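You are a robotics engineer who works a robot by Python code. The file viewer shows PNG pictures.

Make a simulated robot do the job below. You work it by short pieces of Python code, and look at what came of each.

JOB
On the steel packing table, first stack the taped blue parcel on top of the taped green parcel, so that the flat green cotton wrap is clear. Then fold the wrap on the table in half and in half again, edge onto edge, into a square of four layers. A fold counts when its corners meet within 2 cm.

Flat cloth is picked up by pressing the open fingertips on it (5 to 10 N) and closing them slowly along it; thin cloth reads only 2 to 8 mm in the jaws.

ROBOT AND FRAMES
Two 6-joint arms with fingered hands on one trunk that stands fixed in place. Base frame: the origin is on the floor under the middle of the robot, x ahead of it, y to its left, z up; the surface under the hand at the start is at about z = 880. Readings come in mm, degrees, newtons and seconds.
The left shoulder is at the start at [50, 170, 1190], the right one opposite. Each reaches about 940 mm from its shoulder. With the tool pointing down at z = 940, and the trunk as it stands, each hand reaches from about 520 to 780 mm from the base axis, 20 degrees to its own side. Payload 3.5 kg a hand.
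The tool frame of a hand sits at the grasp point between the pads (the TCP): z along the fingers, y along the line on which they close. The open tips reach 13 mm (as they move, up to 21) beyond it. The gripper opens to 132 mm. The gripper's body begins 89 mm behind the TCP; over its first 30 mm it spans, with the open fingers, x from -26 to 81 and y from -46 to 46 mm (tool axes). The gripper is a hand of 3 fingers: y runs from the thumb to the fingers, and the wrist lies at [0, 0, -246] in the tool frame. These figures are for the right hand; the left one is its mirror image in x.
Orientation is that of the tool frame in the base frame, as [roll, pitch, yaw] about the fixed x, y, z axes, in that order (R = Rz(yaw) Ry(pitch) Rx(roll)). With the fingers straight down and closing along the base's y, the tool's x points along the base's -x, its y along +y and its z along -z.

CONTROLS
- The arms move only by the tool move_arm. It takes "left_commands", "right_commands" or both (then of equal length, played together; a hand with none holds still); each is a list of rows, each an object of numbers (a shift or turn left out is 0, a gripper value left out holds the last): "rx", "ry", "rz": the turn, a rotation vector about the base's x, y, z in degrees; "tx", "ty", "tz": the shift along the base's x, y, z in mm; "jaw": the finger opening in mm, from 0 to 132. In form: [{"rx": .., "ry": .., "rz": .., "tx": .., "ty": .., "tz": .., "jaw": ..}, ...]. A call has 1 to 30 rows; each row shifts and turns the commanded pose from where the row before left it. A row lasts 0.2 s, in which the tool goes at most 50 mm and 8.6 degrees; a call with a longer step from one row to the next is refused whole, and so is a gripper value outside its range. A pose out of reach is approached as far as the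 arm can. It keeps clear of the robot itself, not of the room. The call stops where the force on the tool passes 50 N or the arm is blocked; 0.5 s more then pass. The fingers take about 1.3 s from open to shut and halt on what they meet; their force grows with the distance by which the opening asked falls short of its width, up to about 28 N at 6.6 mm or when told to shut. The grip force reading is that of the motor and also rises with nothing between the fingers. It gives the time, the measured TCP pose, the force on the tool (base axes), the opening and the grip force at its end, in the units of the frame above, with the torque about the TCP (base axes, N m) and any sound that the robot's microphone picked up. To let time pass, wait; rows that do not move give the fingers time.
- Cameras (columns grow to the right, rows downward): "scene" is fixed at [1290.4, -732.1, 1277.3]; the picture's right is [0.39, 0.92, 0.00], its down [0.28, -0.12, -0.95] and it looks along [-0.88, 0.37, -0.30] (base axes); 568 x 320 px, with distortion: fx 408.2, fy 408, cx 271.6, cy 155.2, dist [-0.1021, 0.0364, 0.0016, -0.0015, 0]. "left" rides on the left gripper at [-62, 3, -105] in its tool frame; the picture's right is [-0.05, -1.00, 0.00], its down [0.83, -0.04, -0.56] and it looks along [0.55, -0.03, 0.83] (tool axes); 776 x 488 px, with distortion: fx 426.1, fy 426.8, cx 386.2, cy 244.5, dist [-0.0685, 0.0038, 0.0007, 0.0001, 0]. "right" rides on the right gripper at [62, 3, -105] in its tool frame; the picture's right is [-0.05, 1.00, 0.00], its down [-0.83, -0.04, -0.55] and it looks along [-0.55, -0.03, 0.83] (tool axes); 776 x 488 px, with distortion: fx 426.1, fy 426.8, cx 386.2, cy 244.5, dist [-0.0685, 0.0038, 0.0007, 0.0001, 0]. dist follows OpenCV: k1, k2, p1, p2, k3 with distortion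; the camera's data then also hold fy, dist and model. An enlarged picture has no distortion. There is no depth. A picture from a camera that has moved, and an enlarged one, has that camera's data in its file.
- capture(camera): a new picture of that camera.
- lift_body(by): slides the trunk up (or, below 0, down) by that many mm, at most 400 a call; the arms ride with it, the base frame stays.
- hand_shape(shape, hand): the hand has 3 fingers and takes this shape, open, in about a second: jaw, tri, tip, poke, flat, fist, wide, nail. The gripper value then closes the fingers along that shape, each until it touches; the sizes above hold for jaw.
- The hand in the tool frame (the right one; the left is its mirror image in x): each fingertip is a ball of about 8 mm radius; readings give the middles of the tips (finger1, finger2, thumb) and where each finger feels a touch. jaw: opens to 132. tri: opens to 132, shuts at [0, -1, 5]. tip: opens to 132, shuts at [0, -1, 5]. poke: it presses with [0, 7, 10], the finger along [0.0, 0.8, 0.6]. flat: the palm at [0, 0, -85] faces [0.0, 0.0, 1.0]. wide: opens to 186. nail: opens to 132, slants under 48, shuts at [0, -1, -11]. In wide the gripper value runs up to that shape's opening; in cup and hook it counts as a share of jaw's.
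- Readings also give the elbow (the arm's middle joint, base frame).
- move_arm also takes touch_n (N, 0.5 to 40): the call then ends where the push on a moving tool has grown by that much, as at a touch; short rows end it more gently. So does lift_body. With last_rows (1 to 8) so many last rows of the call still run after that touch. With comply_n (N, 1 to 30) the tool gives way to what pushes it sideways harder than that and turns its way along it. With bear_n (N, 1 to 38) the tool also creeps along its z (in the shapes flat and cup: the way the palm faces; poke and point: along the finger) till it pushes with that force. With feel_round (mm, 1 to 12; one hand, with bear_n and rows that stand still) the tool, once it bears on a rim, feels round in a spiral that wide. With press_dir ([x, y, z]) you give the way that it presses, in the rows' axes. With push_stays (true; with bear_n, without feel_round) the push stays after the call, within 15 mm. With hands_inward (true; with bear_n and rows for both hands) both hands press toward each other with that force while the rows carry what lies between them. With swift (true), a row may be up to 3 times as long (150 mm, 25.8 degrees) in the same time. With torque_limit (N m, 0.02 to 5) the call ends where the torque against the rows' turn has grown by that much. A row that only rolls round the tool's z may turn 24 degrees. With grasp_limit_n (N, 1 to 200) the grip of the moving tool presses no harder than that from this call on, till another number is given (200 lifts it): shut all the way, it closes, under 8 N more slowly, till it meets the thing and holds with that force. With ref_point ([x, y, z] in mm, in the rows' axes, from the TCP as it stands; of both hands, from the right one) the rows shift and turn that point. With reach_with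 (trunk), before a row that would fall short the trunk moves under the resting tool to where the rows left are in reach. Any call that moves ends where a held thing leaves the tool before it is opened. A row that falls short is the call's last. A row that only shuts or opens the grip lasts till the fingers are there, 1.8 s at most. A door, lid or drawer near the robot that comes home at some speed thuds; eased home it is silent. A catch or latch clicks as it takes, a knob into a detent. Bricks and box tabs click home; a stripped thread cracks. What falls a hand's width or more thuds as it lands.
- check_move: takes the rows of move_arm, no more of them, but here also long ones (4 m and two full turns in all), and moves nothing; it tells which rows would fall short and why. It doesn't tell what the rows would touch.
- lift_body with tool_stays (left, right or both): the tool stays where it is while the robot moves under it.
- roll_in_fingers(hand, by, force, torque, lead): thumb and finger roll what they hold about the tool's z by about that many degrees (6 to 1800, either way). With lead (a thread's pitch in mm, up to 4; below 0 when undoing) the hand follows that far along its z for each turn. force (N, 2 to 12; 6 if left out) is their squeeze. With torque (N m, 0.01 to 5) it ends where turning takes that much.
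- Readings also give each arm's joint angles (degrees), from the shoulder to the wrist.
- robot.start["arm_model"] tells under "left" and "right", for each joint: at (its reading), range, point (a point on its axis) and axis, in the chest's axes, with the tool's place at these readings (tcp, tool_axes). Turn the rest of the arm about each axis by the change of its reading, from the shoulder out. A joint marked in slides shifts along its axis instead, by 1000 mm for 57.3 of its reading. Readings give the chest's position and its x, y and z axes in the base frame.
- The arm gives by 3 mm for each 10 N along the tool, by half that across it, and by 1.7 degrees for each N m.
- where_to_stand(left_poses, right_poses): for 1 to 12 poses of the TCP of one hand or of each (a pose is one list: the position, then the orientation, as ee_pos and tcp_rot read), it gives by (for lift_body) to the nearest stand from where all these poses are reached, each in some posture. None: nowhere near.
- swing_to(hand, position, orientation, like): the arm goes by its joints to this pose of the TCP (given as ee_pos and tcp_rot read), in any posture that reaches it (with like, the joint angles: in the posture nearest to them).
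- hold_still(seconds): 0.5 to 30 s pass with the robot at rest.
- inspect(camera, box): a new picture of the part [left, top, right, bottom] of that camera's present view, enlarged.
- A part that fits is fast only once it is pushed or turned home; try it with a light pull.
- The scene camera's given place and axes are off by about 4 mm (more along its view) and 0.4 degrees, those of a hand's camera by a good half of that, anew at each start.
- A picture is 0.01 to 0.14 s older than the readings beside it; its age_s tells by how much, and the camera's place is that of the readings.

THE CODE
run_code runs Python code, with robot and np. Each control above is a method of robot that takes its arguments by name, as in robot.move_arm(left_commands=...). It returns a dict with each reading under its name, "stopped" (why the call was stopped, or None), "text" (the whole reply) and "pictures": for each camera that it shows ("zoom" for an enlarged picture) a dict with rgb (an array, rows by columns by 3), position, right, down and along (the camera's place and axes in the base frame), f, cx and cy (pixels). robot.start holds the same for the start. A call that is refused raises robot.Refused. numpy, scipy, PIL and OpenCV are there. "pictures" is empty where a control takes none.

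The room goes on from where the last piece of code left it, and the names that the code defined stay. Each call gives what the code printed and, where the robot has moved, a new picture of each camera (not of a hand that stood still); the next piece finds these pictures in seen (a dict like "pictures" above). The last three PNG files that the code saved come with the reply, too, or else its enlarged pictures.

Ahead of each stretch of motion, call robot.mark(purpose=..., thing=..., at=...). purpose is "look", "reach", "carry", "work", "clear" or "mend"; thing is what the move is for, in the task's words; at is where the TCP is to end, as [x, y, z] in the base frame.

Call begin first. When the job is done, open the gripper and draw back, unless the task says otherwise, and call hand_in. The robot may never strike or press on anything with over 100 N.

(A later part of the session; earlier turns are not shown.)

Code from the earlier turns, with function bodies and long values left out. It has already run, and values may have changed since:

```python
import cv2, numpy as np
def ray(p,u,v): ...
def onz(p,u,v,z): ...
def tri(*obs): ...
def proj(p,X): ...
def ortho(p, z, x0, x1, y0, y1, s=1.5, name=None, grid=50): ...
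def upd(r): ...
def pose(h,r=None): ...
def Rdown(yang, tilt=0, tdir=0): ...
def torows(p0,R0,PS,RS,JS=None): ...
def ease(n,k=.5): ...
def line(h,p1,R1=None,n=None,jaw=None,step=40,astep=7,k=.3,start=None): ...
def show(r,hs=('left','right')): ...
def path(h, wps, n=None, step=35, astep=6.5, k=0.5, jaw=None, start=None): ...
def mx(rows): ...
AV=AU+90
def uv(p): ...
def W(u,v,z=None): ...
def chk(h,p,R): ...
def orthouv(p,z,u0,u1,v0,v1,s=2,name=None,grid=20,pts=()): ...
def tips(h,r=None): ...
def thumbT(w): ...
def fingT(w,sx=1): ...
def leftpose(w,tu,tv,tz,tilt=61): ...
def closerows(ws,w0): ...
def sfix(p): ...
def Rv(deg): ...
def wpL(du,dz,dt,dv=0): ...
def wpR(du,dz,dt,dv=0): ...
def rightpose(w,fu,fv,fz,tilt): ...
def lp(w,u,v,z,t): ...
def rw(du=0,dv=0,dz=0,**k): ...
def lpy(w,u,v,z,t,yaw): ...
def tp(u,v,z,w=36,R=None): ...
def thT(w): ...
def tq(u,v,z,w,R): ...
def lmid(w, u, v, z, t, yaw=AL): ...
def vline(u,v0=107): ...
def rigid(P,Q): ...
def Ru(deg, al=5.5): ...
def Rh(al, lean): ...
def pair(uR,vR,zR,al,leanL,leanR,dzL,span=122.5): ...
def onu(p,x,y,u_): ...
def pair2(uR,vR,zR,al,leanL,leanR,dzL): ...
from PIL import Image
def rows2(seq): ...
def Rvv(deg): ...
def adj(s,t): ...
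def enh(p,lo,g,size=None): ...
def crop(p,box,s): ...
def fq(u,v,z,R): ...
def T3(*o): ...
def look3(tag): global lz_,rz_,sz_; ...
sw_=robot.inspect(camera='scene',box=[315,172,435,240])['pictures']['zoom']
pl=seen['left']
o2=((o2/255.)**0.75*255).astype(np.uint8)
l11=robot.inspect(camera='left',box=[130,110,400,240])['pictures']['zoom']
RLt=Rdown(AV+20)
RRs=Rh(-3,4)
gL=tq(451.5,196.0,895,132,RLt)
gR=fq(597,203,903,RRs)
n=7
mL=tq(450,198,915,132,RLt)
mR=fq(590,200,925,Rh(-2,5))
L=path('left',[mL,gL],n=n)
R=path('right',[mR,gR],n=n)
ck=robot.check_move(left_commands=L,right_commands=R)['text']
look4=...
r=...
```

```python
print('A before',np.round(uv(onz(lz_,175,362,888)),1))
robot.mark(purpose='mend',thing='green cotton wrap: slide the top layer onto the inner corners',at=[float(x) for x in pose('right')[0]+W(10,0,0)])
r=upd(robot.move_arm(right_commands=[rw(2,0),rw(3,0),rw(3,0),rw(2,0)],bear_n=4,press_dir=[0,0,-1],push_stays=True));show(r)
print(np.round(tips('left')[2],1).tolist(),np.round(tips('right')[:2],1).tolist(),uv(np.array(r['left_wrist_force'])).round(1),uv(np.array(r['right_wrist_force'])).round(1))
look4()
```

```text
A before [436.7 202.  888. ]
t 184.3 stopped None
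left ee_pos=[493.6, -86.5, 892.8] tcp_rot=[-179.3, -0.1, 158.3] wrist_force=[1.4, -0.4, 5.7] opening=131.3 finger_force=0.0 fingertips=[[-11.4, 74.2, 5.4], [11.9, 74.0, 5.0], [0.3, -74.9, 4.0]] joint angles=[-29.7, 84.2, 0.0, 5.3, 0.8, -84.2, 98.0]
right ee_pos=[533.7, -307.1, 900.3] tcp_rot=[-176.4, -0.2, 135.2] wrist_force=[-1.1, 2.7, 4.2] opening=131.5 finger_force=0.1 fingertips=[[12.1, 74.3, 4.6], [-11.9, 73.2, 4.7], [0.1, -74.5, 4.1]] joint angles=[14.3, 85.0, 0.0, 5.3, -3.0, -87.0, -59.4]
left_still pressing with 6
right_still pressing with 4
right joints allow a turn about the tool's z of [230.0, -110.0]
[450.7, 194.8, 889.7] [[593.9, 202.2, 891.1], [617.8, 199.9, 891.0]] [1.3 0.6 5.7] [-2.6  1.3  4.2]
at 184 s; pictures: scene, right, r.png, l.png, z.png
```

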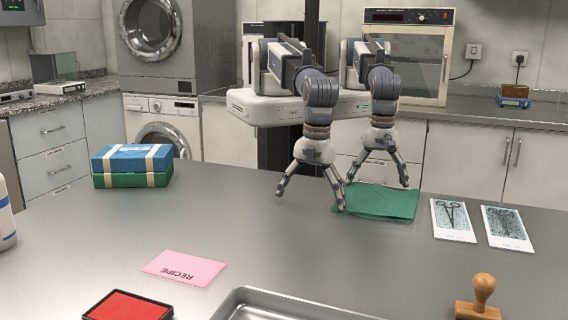

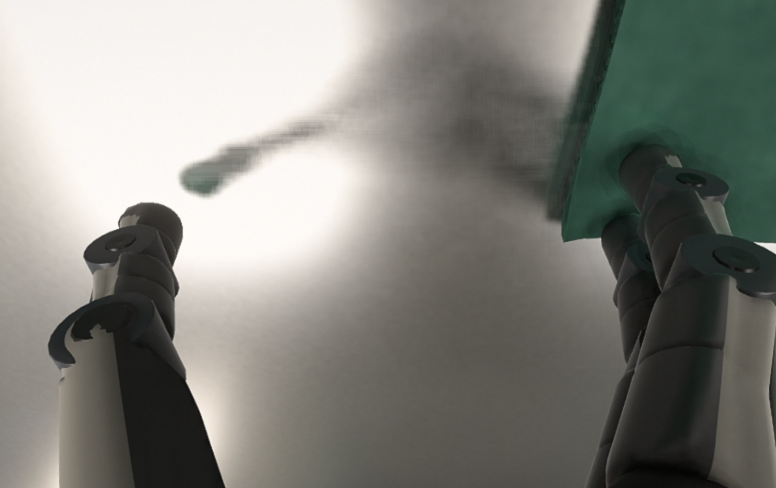

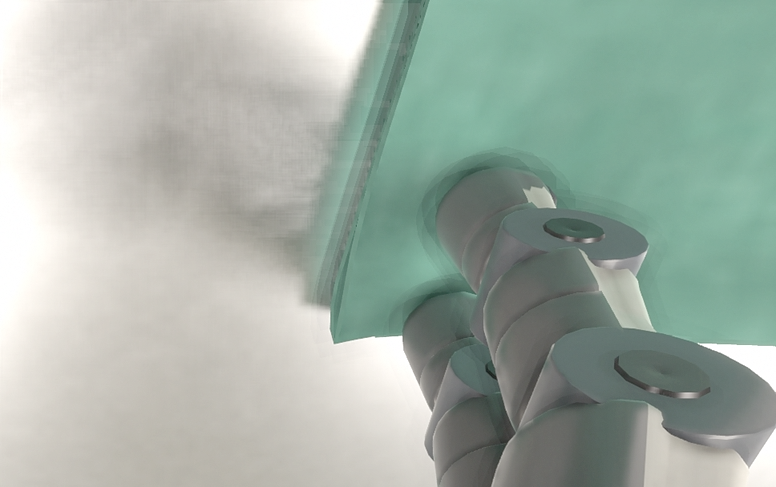

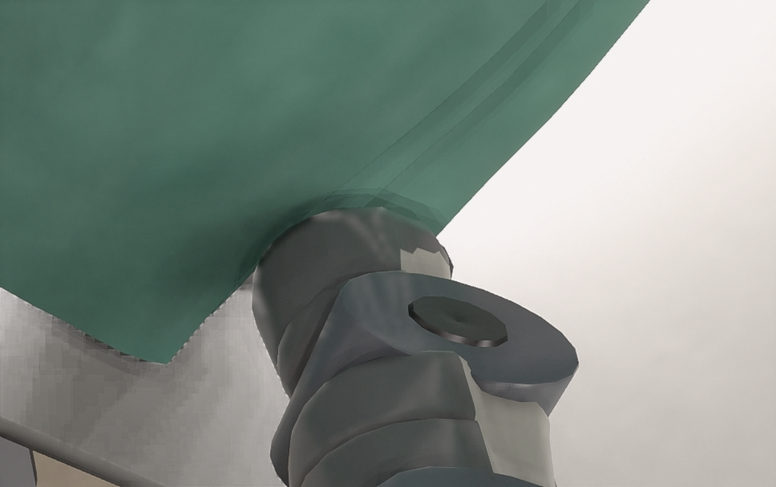

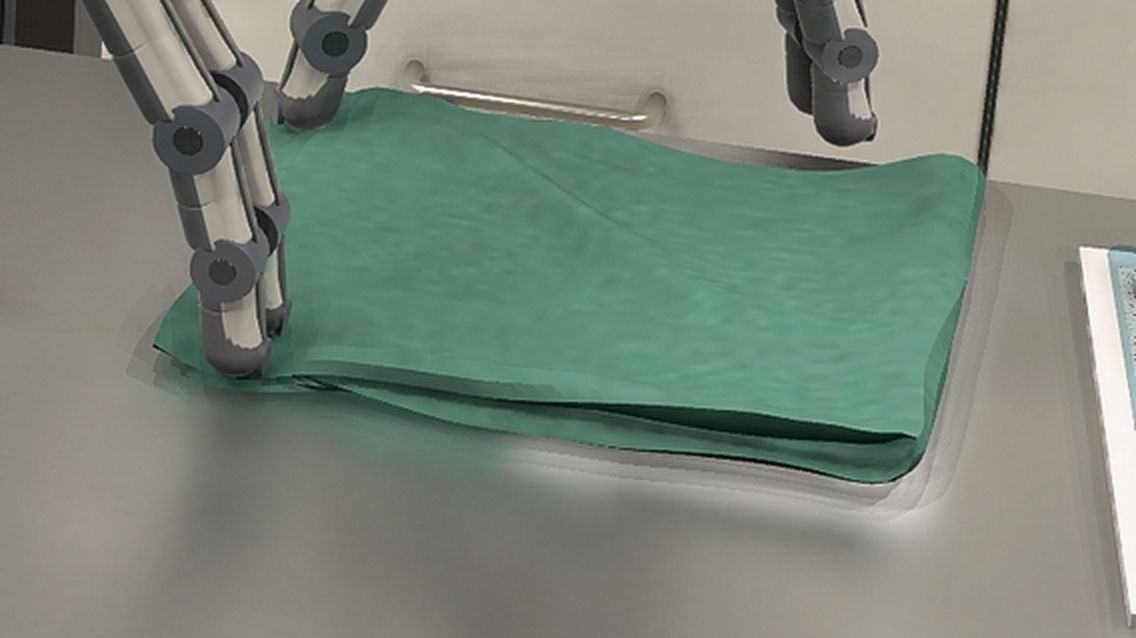

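```python
robot.mark(purpose='mend',thing='green cotton wrap: pin only the inner corner',at=[float(x) for x in pose('left')[0]+W(1,-5,0)])
L=[rw(),rw(0,0,7),rw(1,-2.5,5),rw(.5,-2,-3),rw(0,0,-3)]
R=[rw(0,0,10),rw(-8,0,8),rw(-12,0,0),rw(-3,0,-7),rw(0,0,-4)]
r=upd(robot.move_arm(left_commands=L,right_commands=R))
print(np.round(tips('left')[2],1).tolist(),np.round(tips('right')[:2],1).tolist())
look4()
```

```text
[450.9, 190.4, 891.6] [[573.1, 200.9, 893.3], [596.5, 200.7, 893.4]]
at 186 s; pictures: scene, right, left, r.png, l.png, z.png
```

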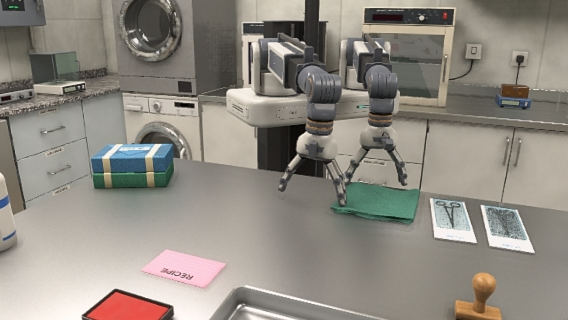

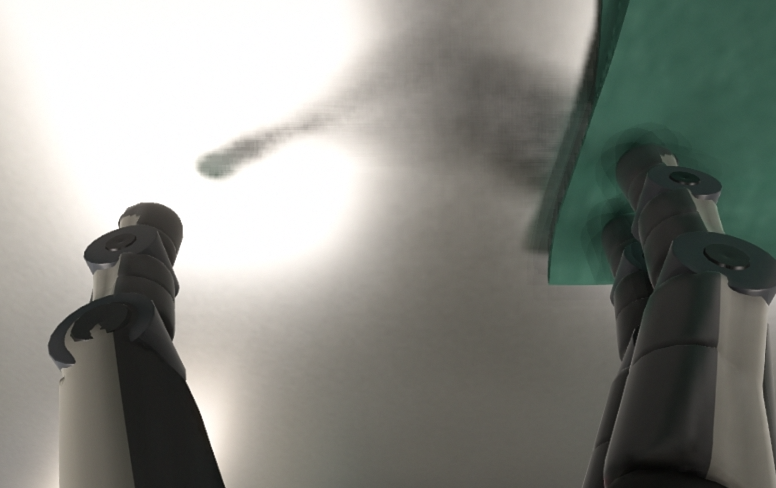

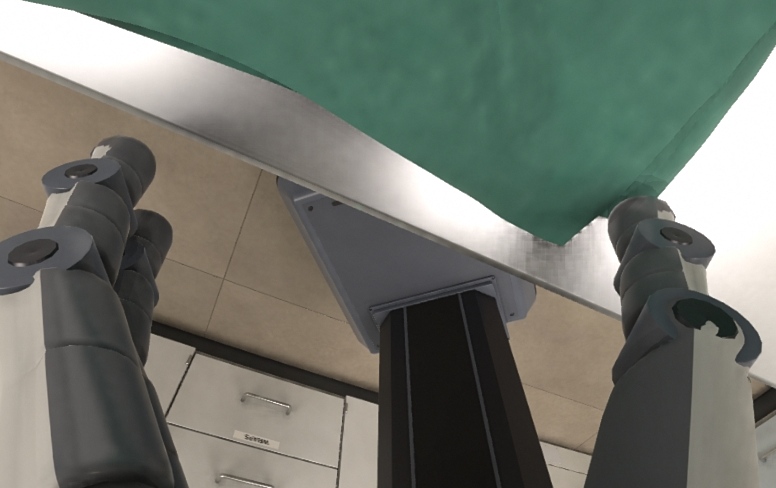

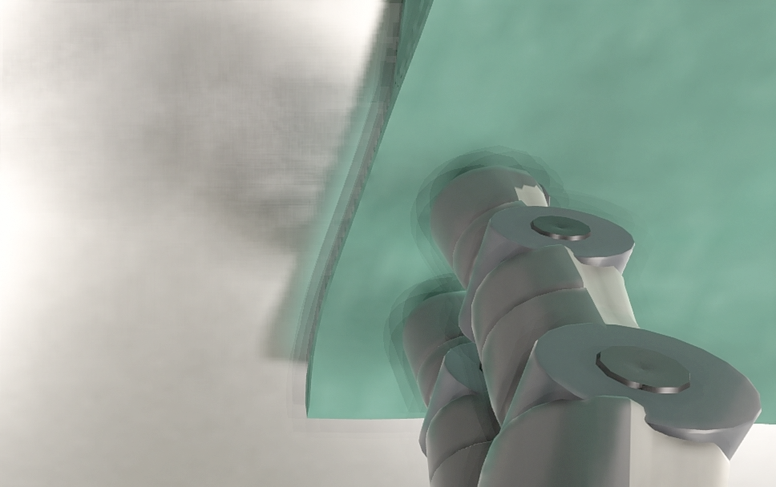

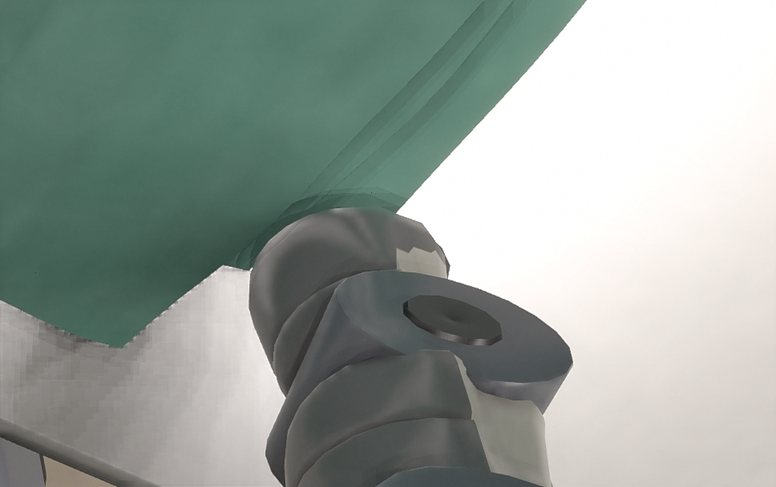

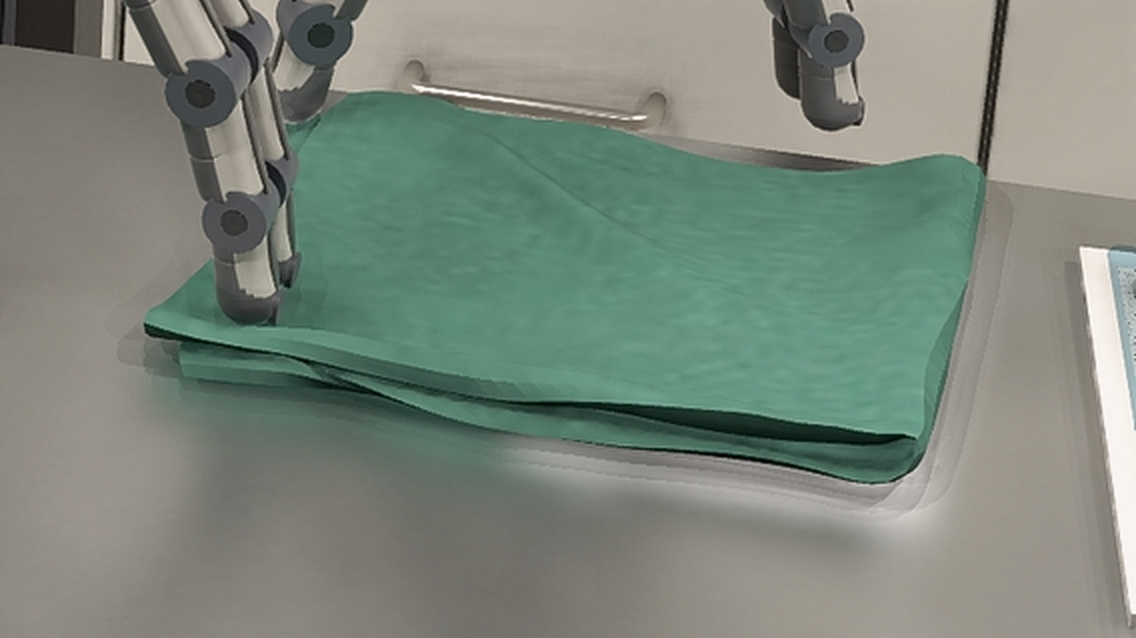

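```python
print('A before',np.round(uv(onz(lz_,123,347,888)),1))
r=upd(robot.move_arm(left_commands=[rw(0,-.5,-1)]+[rw()]*3,right_commands=[rw(0,0,-1)]+[rw()]*3,bear_n=6,press_dir=[0,0,-1],push_stays=True))
print(np.round(tips('left')[2],1).tolist(),np.round(tips('right')[:2],1).tolist(),uv(np.array(r['left_wrist_force'])).round(1),uv(np.array(r['right_wrist_force'])).round(1))
robot.mark(purpose='mend',thing='green cotton wrap: slide the top layer onto the inner corners',at=[float(x) for x in pose('right')[0]+W(10,0,0)])
r=upd(robot.move_arm(right_commands=[rw(2,0),rw(3,0),rw(3,0),rw(2,0)],bear_n=3,press_dir=[0,0,-1],push_stays=True))
print(np.round(tips('left')[2],1).tolist(),np.round(tips('right')[:2],1).tolist(),uv(np.array(r['left_wrist_force'])).round(1),uv(np.array(r['right_wrist_force'])).round(1))
look4()
```

```text
A before [435.8 201.6 888. ]
[451.5, 188.7, 888.2] [[571.7, 202.1, 891.0], [596.0, 202.1, 891.7]] [0.1 0.2 3. ] [0.2 0.5 4.9]
[452.0, 188.7, 887.7] [[580.5, 204.1, 891.6], [604.3, 202.0, 890.5]] [1.2 1.4 6.9] [-2.8 -1.1  3.2]
at 188 s; pictures: scene, right, left, r.png, l.png, z.png
```

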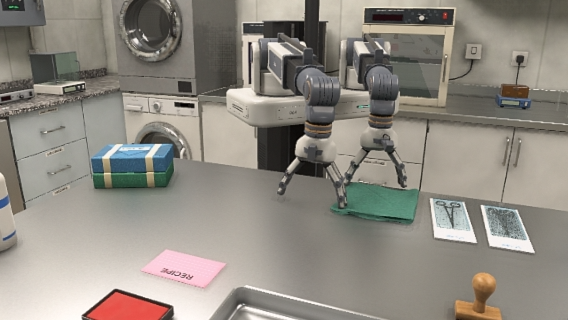

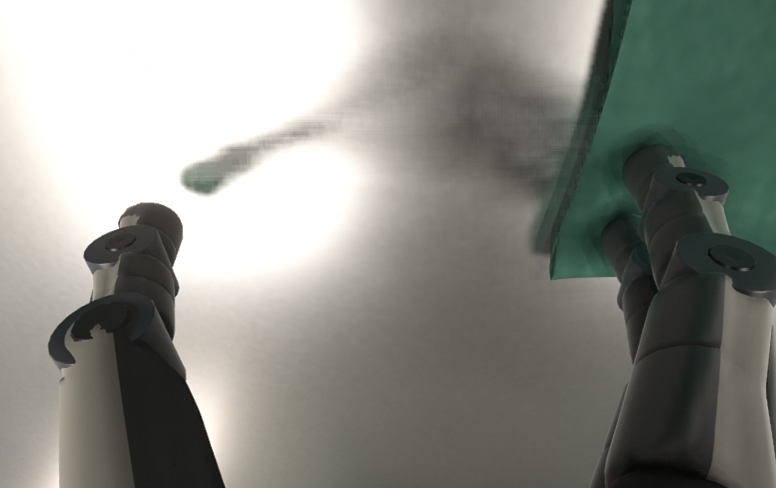

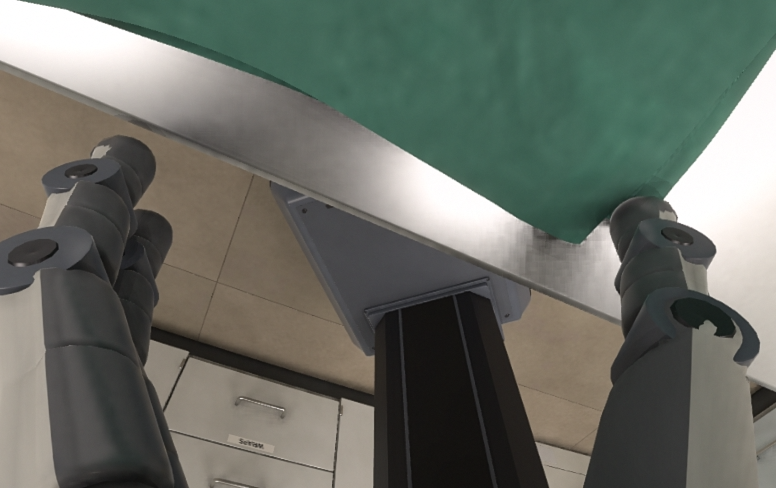

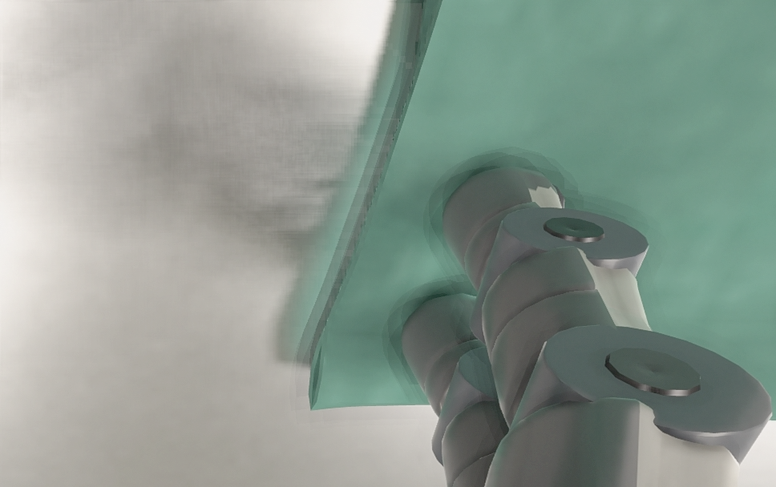

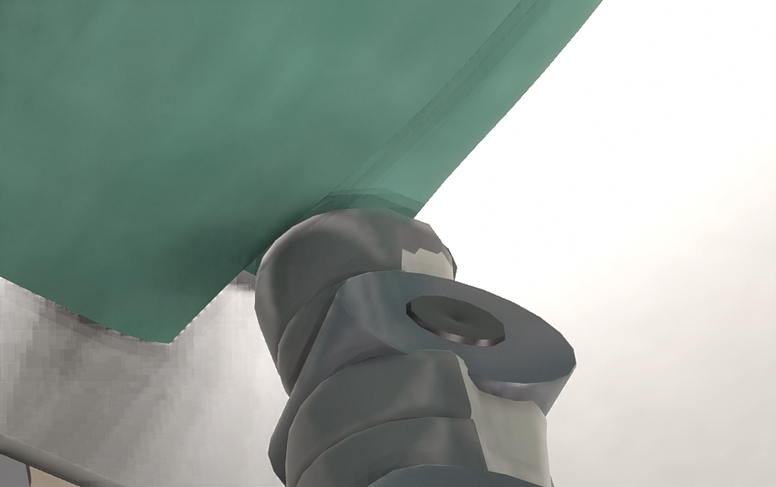

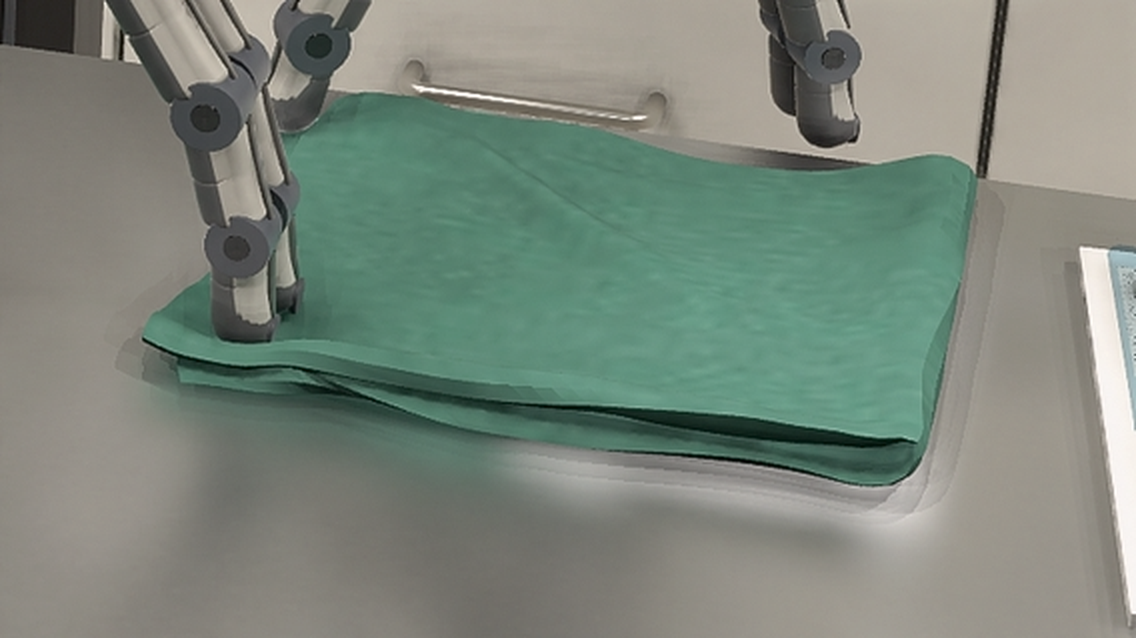

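```python
print('A now',np.round(uv(onz(lz_,172,343,888)),1), T3((lz_,172,343),(sfix(sw_),337/2,101/2)))
print('C edge',np.round(uv(onz(lz_,417,215,882)),1),np.round(uv(onz(lz_,600,2,882)),1))
l12=robot.inspect(camera='left',box=[570,150,700,232])['pictures']['zoom']
enh(l12,60,3).save('l.png')
s12=robot.inspect(camera='scene',box=[325,174,389,210])['pictures']['zoom']
Image.fromarray(s12['rgb']).resize((1136,638),Image.LANCZOS).save('z.png')
```

```text
A now [439.9 199.5 888. ] (array([439.4, 198.9, 885.8]), [0.9, 0.9])
C edge [462.2 180.3 882. ] [487.8 181.  882. ]
at 188 s; pictures: l.png, z.png
```

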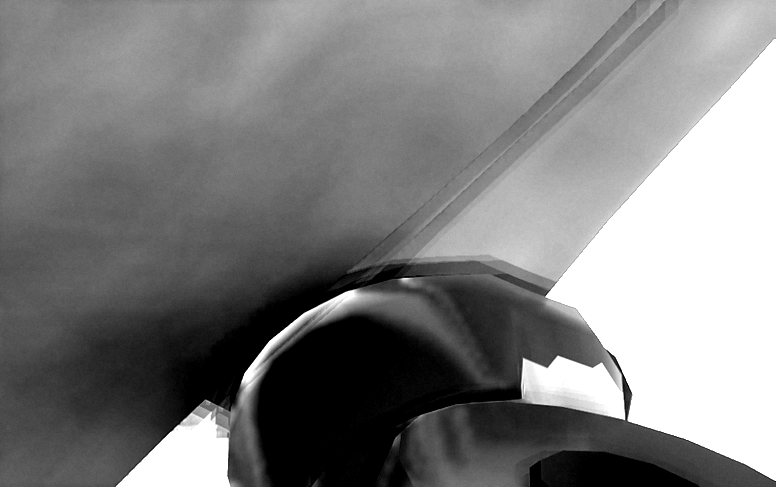

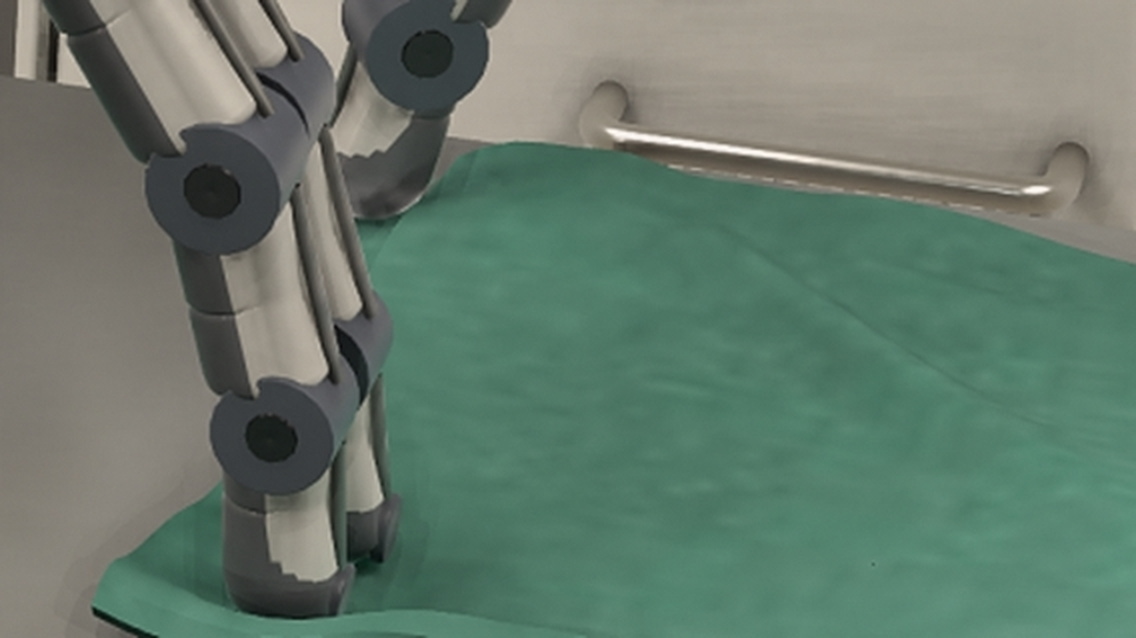

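```python
r=upd(robot.move_arm(right_commands=[rw(2,0),rw(2,0),rw(2,0),rw(2,0)],bear_n=3,press_dir=[0,0,-1],push_stays=True))
print(np.round(tips('left')[2],1).tolist(),np.round(tips('right')[:2],1).tolist(),uv(np.array(r['left_wrist_force'])).round(1),uv(np.array(r['right_wrist_force'])).round(1))
look4()
```

```text
[451.7, 189.3, 888.3] [[588.0, 200.3, 892.1], [612.5, 200.9, 891.1]] [1.8 0.4 6.3] [-2.  -0.6  2.6]
at 189 s; pictures: scene, right, r.png, l.png, z.png
```

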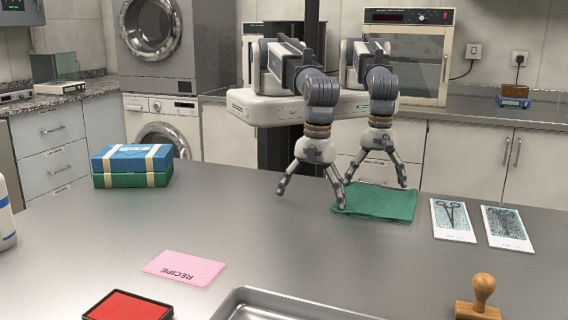

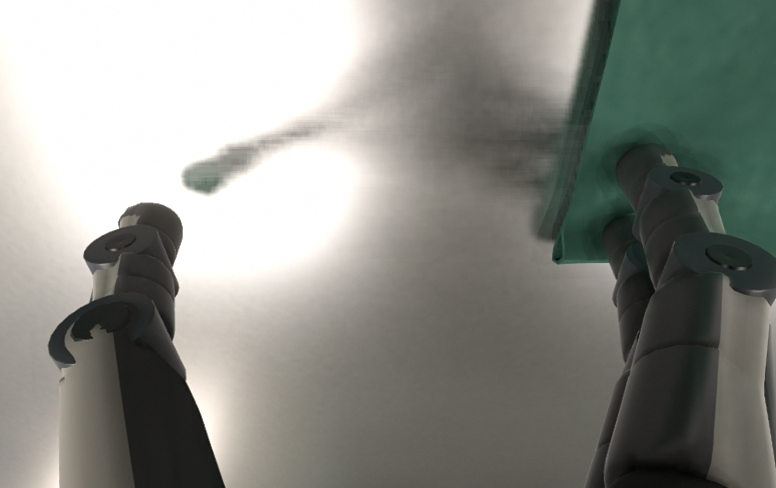

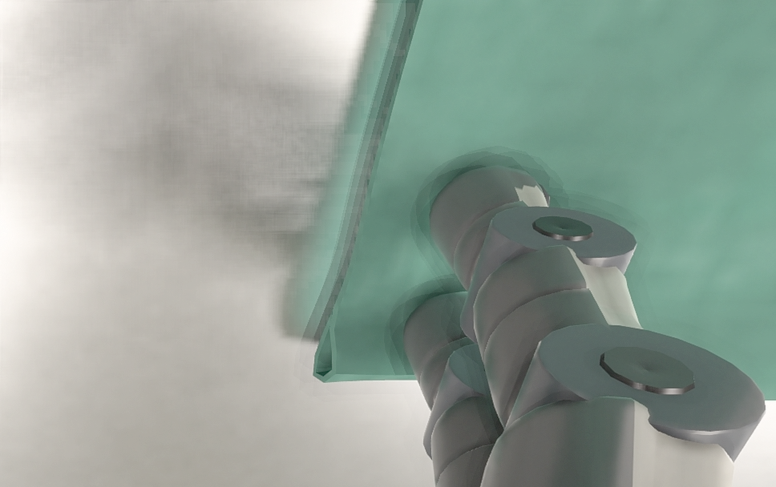

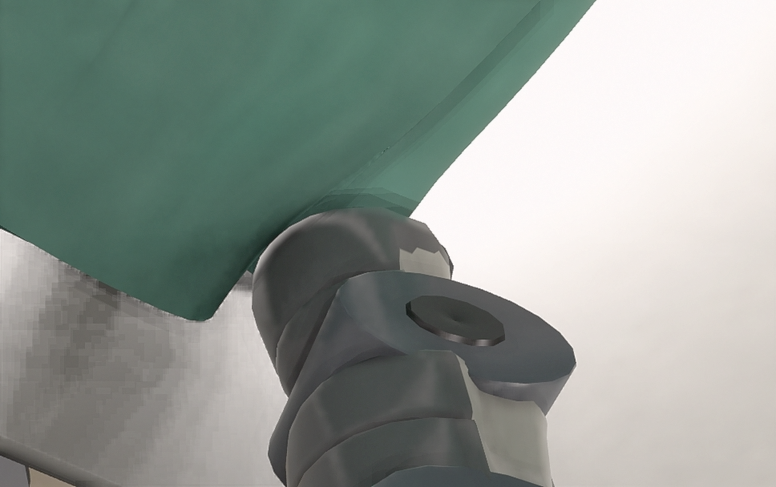

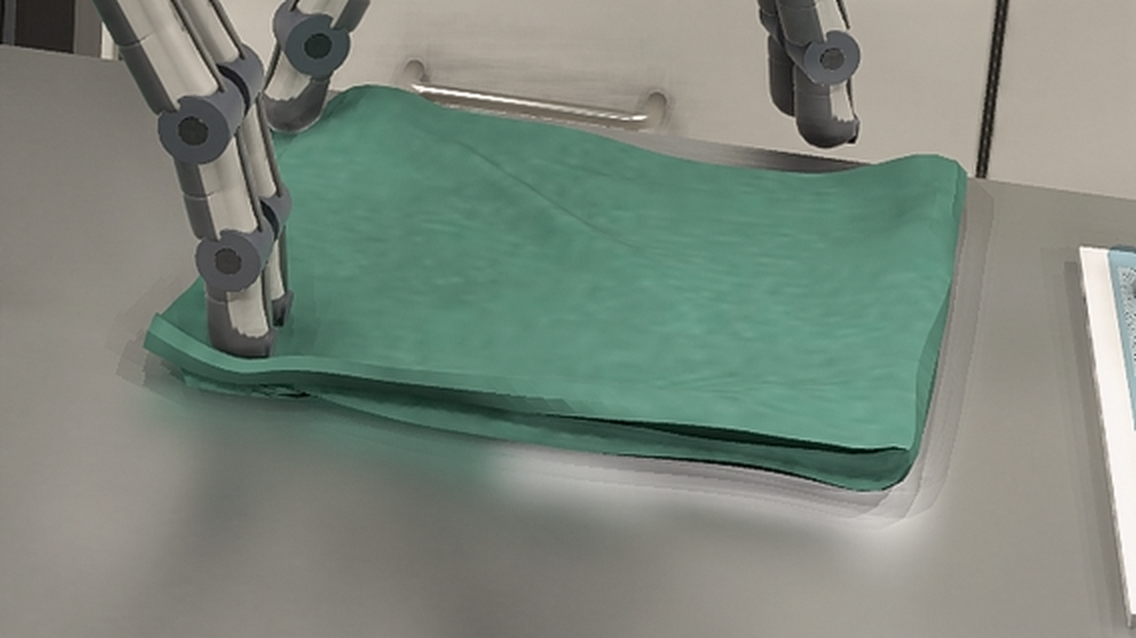

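```python
s12=robot.inspect(camera='scene',box=[325,174,389,210])['pictures']['zoom']
Image.fromarray(s12['rgb']).resize((1136,638),Image.LANCZOS).save('z.png')
for z_ in (888,891,894): 
    X=onz(lz_,211,318,z_);print(np.round(uv(X),1),np.round(proj(sfix(s12),X)*2))
l12=robot.inspect(camera='left',box=[550,170,680,252])['pictures']['zoom']
Image.fromarray(((l12['rgb']/255.)**.6*255).astype(np.uint8)).save('l.png')
```

```text
[444.4 197.5 888. ] [[444. 151.]]
[445.4 199.9 891. ] [[461. 137.]]
[446.5 202.3 894. ] [[477. 122.]]
at 189 s; pictures: z.png, l.png
```

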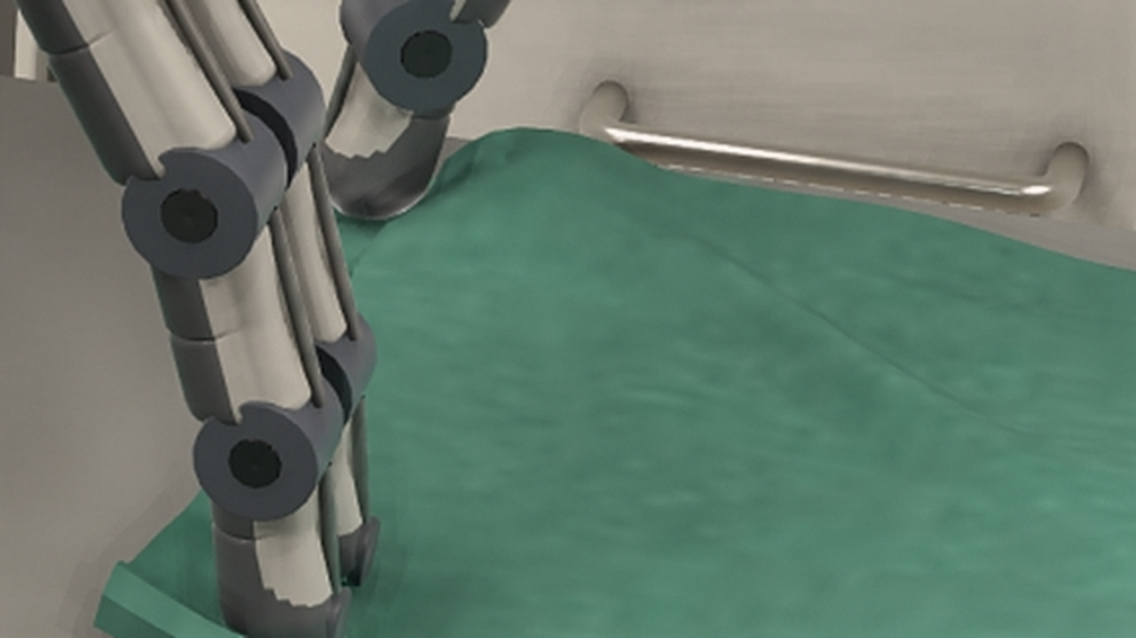

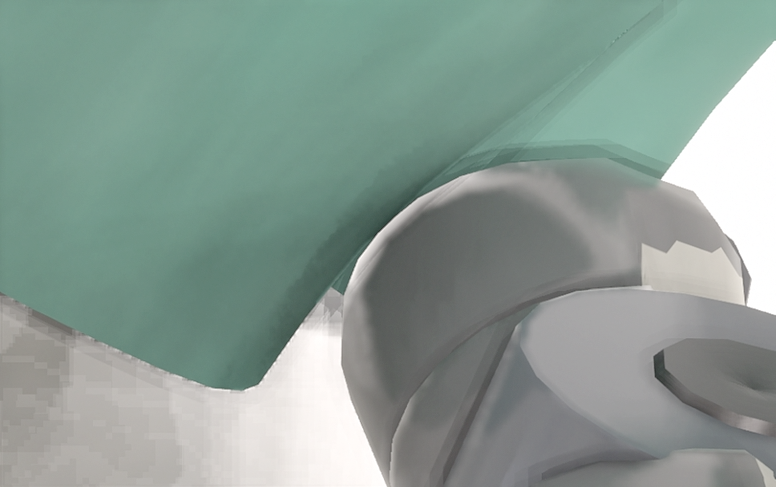

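```python
r=upd(robot.move_arm(right_commands=[rw(2,0),rw(2.5,0),rw(2.5,0),rw(2,0)],bear_n=4,press_dir=[0,0,-1],push_stays=True))
print(np.round(tips('left')[2],1).tolist(),np.round(tips('right')[:2],1).tolist(),uv(np.array(r['left_wrist_force'])).round(1),uv(np.array(r['right_wrist_force'])).round(1))
look4()
```

```text
[451.6, 189.3, 888.3] [[599.8, 201.6, 889.3], [622.6, 201.7, 889.1]] [1.9 0.2 5.9] [-3.4 -1.   4.8]
at 191 s; pictures: scene, right, r.png, l.png, z.png
```

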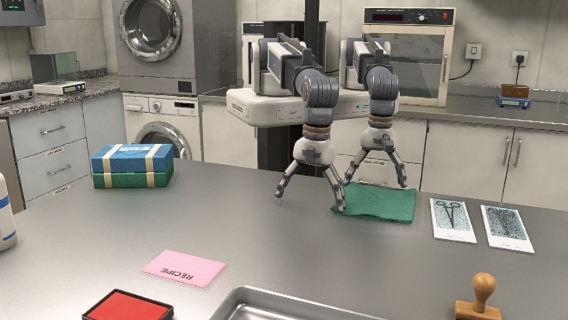

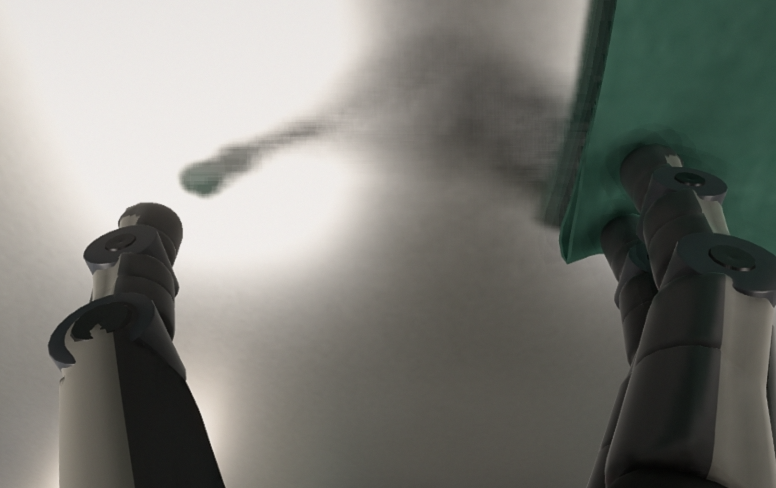

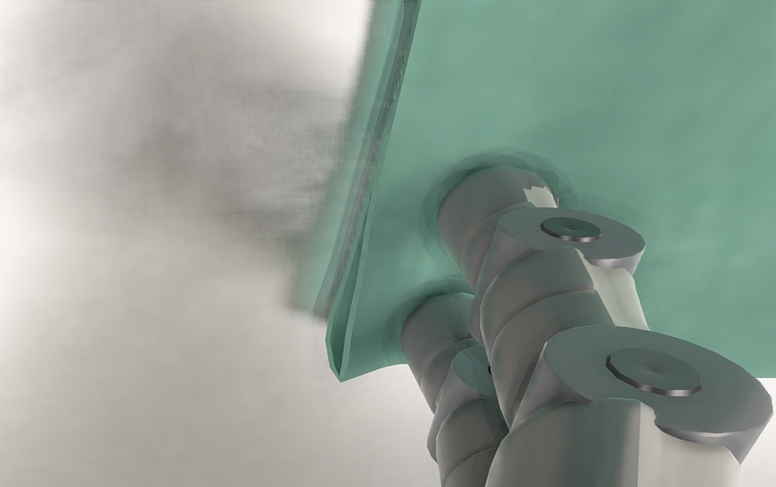

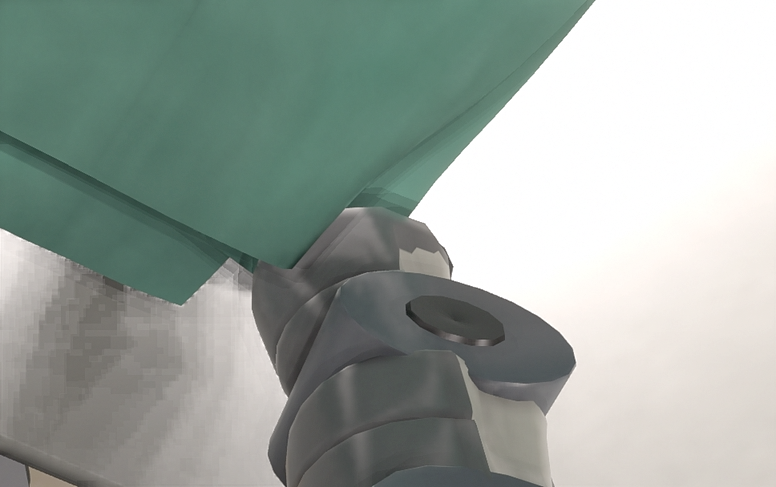

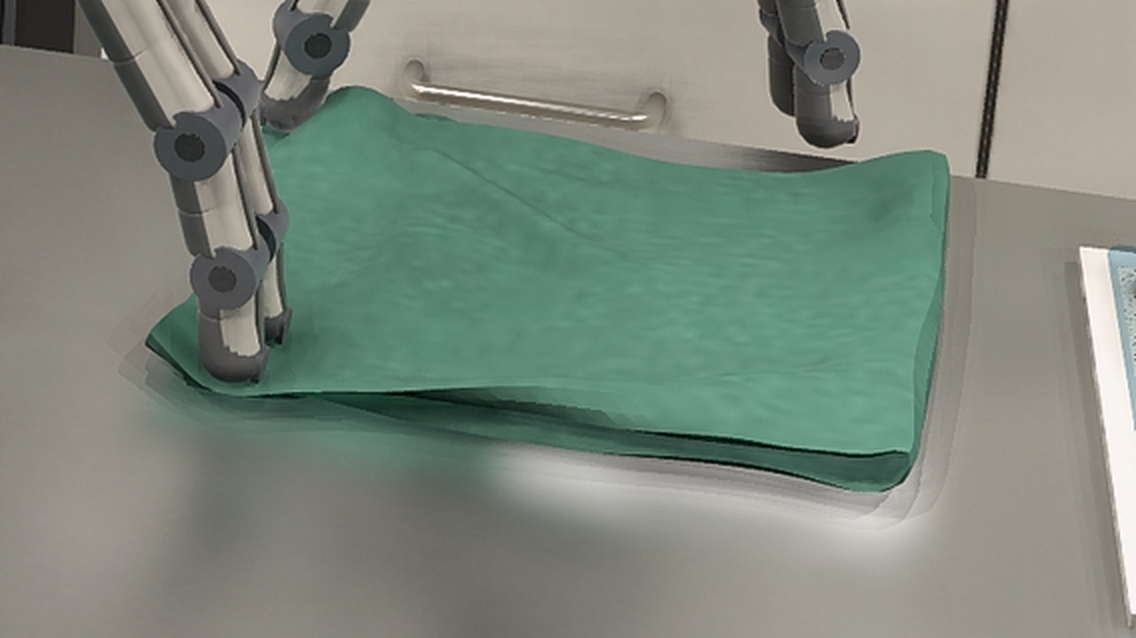

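```python
print('B',np.round(uv(onz(lz_,183,304,882)),1),'A',np.round(uv(onz(lz_,291,268,896)),1))
robot.mark(purpose='clear',thing='green cotton wrap: let go of the inner corner',at=[float(x) for x in pose('left')[0]+W(-18,-10,34)])
r=upd(robot.move_arm(left_commands=[rw(0,0,5),rw(-3,-4,4),rw(-6,-6,6),rw(-6,-2,10),rw(-3,2,9)]))
print(np.round(tips('left')[2],1).tolist(),np.round(tips('right')[:2],1).tolist(),uv(np.array(r['left_wrist_force'])).round(1),uv(np.array(r['right_wrist_force'])).round(1))
look4()
lz_=robot.inspect(camera='left',box=[500,70,720,208])['pictures']['zoom']
Image.fromarray(((lz_['rgb']/255.)**.7*255).astype(np.uint8)).save('l.png')
```

```text
B [442.5 196.8 882. ] A [455.1 200.3 896. ]
[434.7, 179.8, 919.1] [[600.3, 202.4, 889.5], [623.1, 202.4, 889.4]] [-0.3 -0.4 -0.5] [-1.2  0.1  3.3]
at 192 s; pictures: scene, left, r.png, z.png, l.png
```

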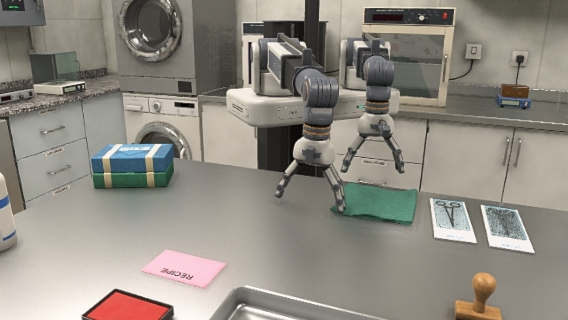

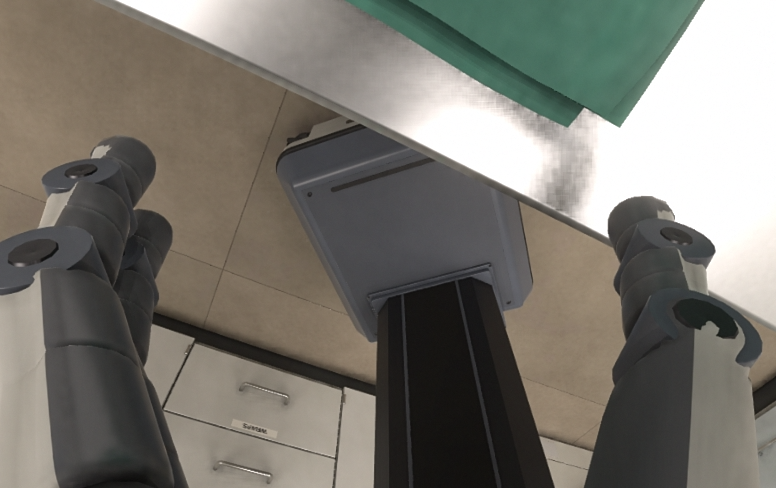

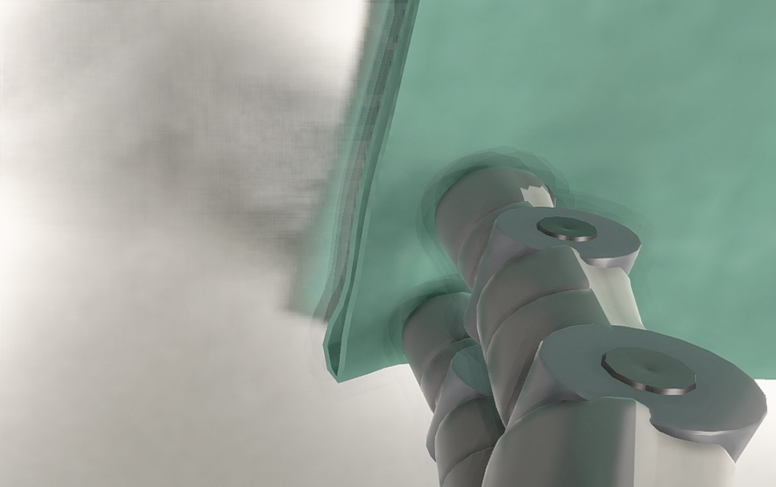

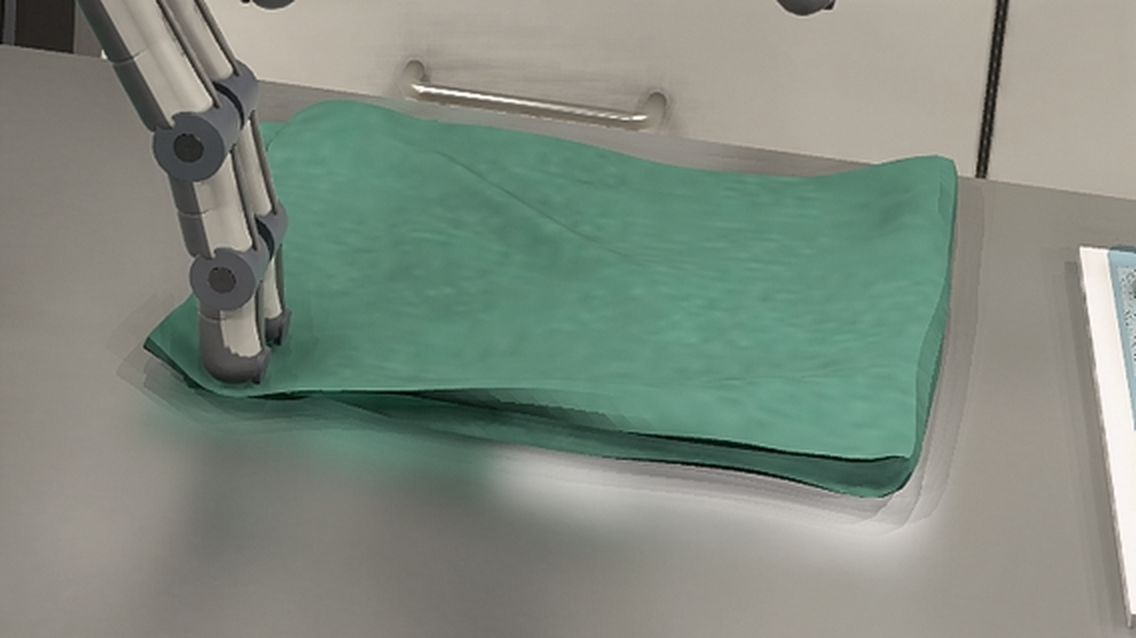

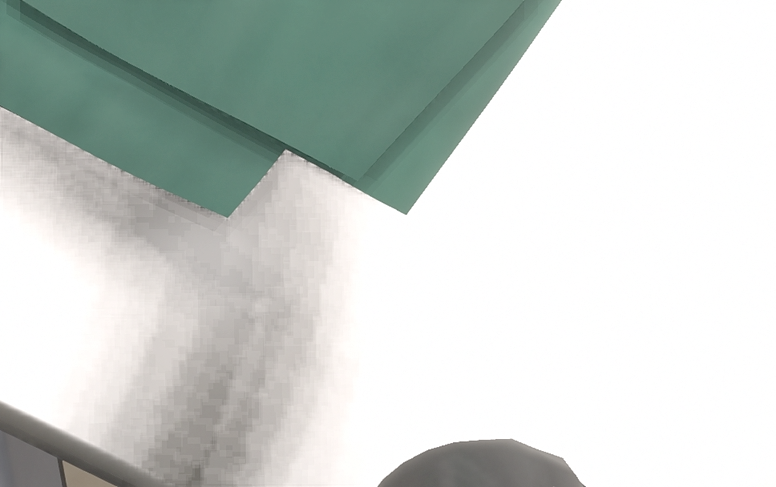

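```python
print('held: A',np.round(uv(onz(lz_,357,181,887)),1),'C',np.round(uv(onz(lz_,406,214,884)),1),'B',np.round(uv(onz(lz_,229,217,882)),1))
robot.mark(purpose='clear',thing='green cotton wrap: let go of the top layer',at=[float(x) for x in pose('right')[0]+W(-4,-40,52)])
r=upd(robot.move_arm(right_commands=[rw(0,0,8),rw(0,-4,14),rw(-1,-14,16),rw(-2,-16,10),rw(-1,-6,4)]))
print(np.round(tips('right')[:2],1).tolist())
look4()
lz_=robot.inspect(camera='left',box=[500,70,720,208])['pictures']['zoom']
Image.fromarray(((lz_['rgb']/255.)**.7*255).astype(np.uint8)).save('l.png')
```

```text
held: A [456.6 190.8 887. ] C [455.6 182.  884. ] B [447.7 197.9 882. ]
[[594.3, 160.6, 939.2], [619.6, 160.6, 940.7]]
at 193 s; pictures: scene, right, r.png, z.png, l.png
```

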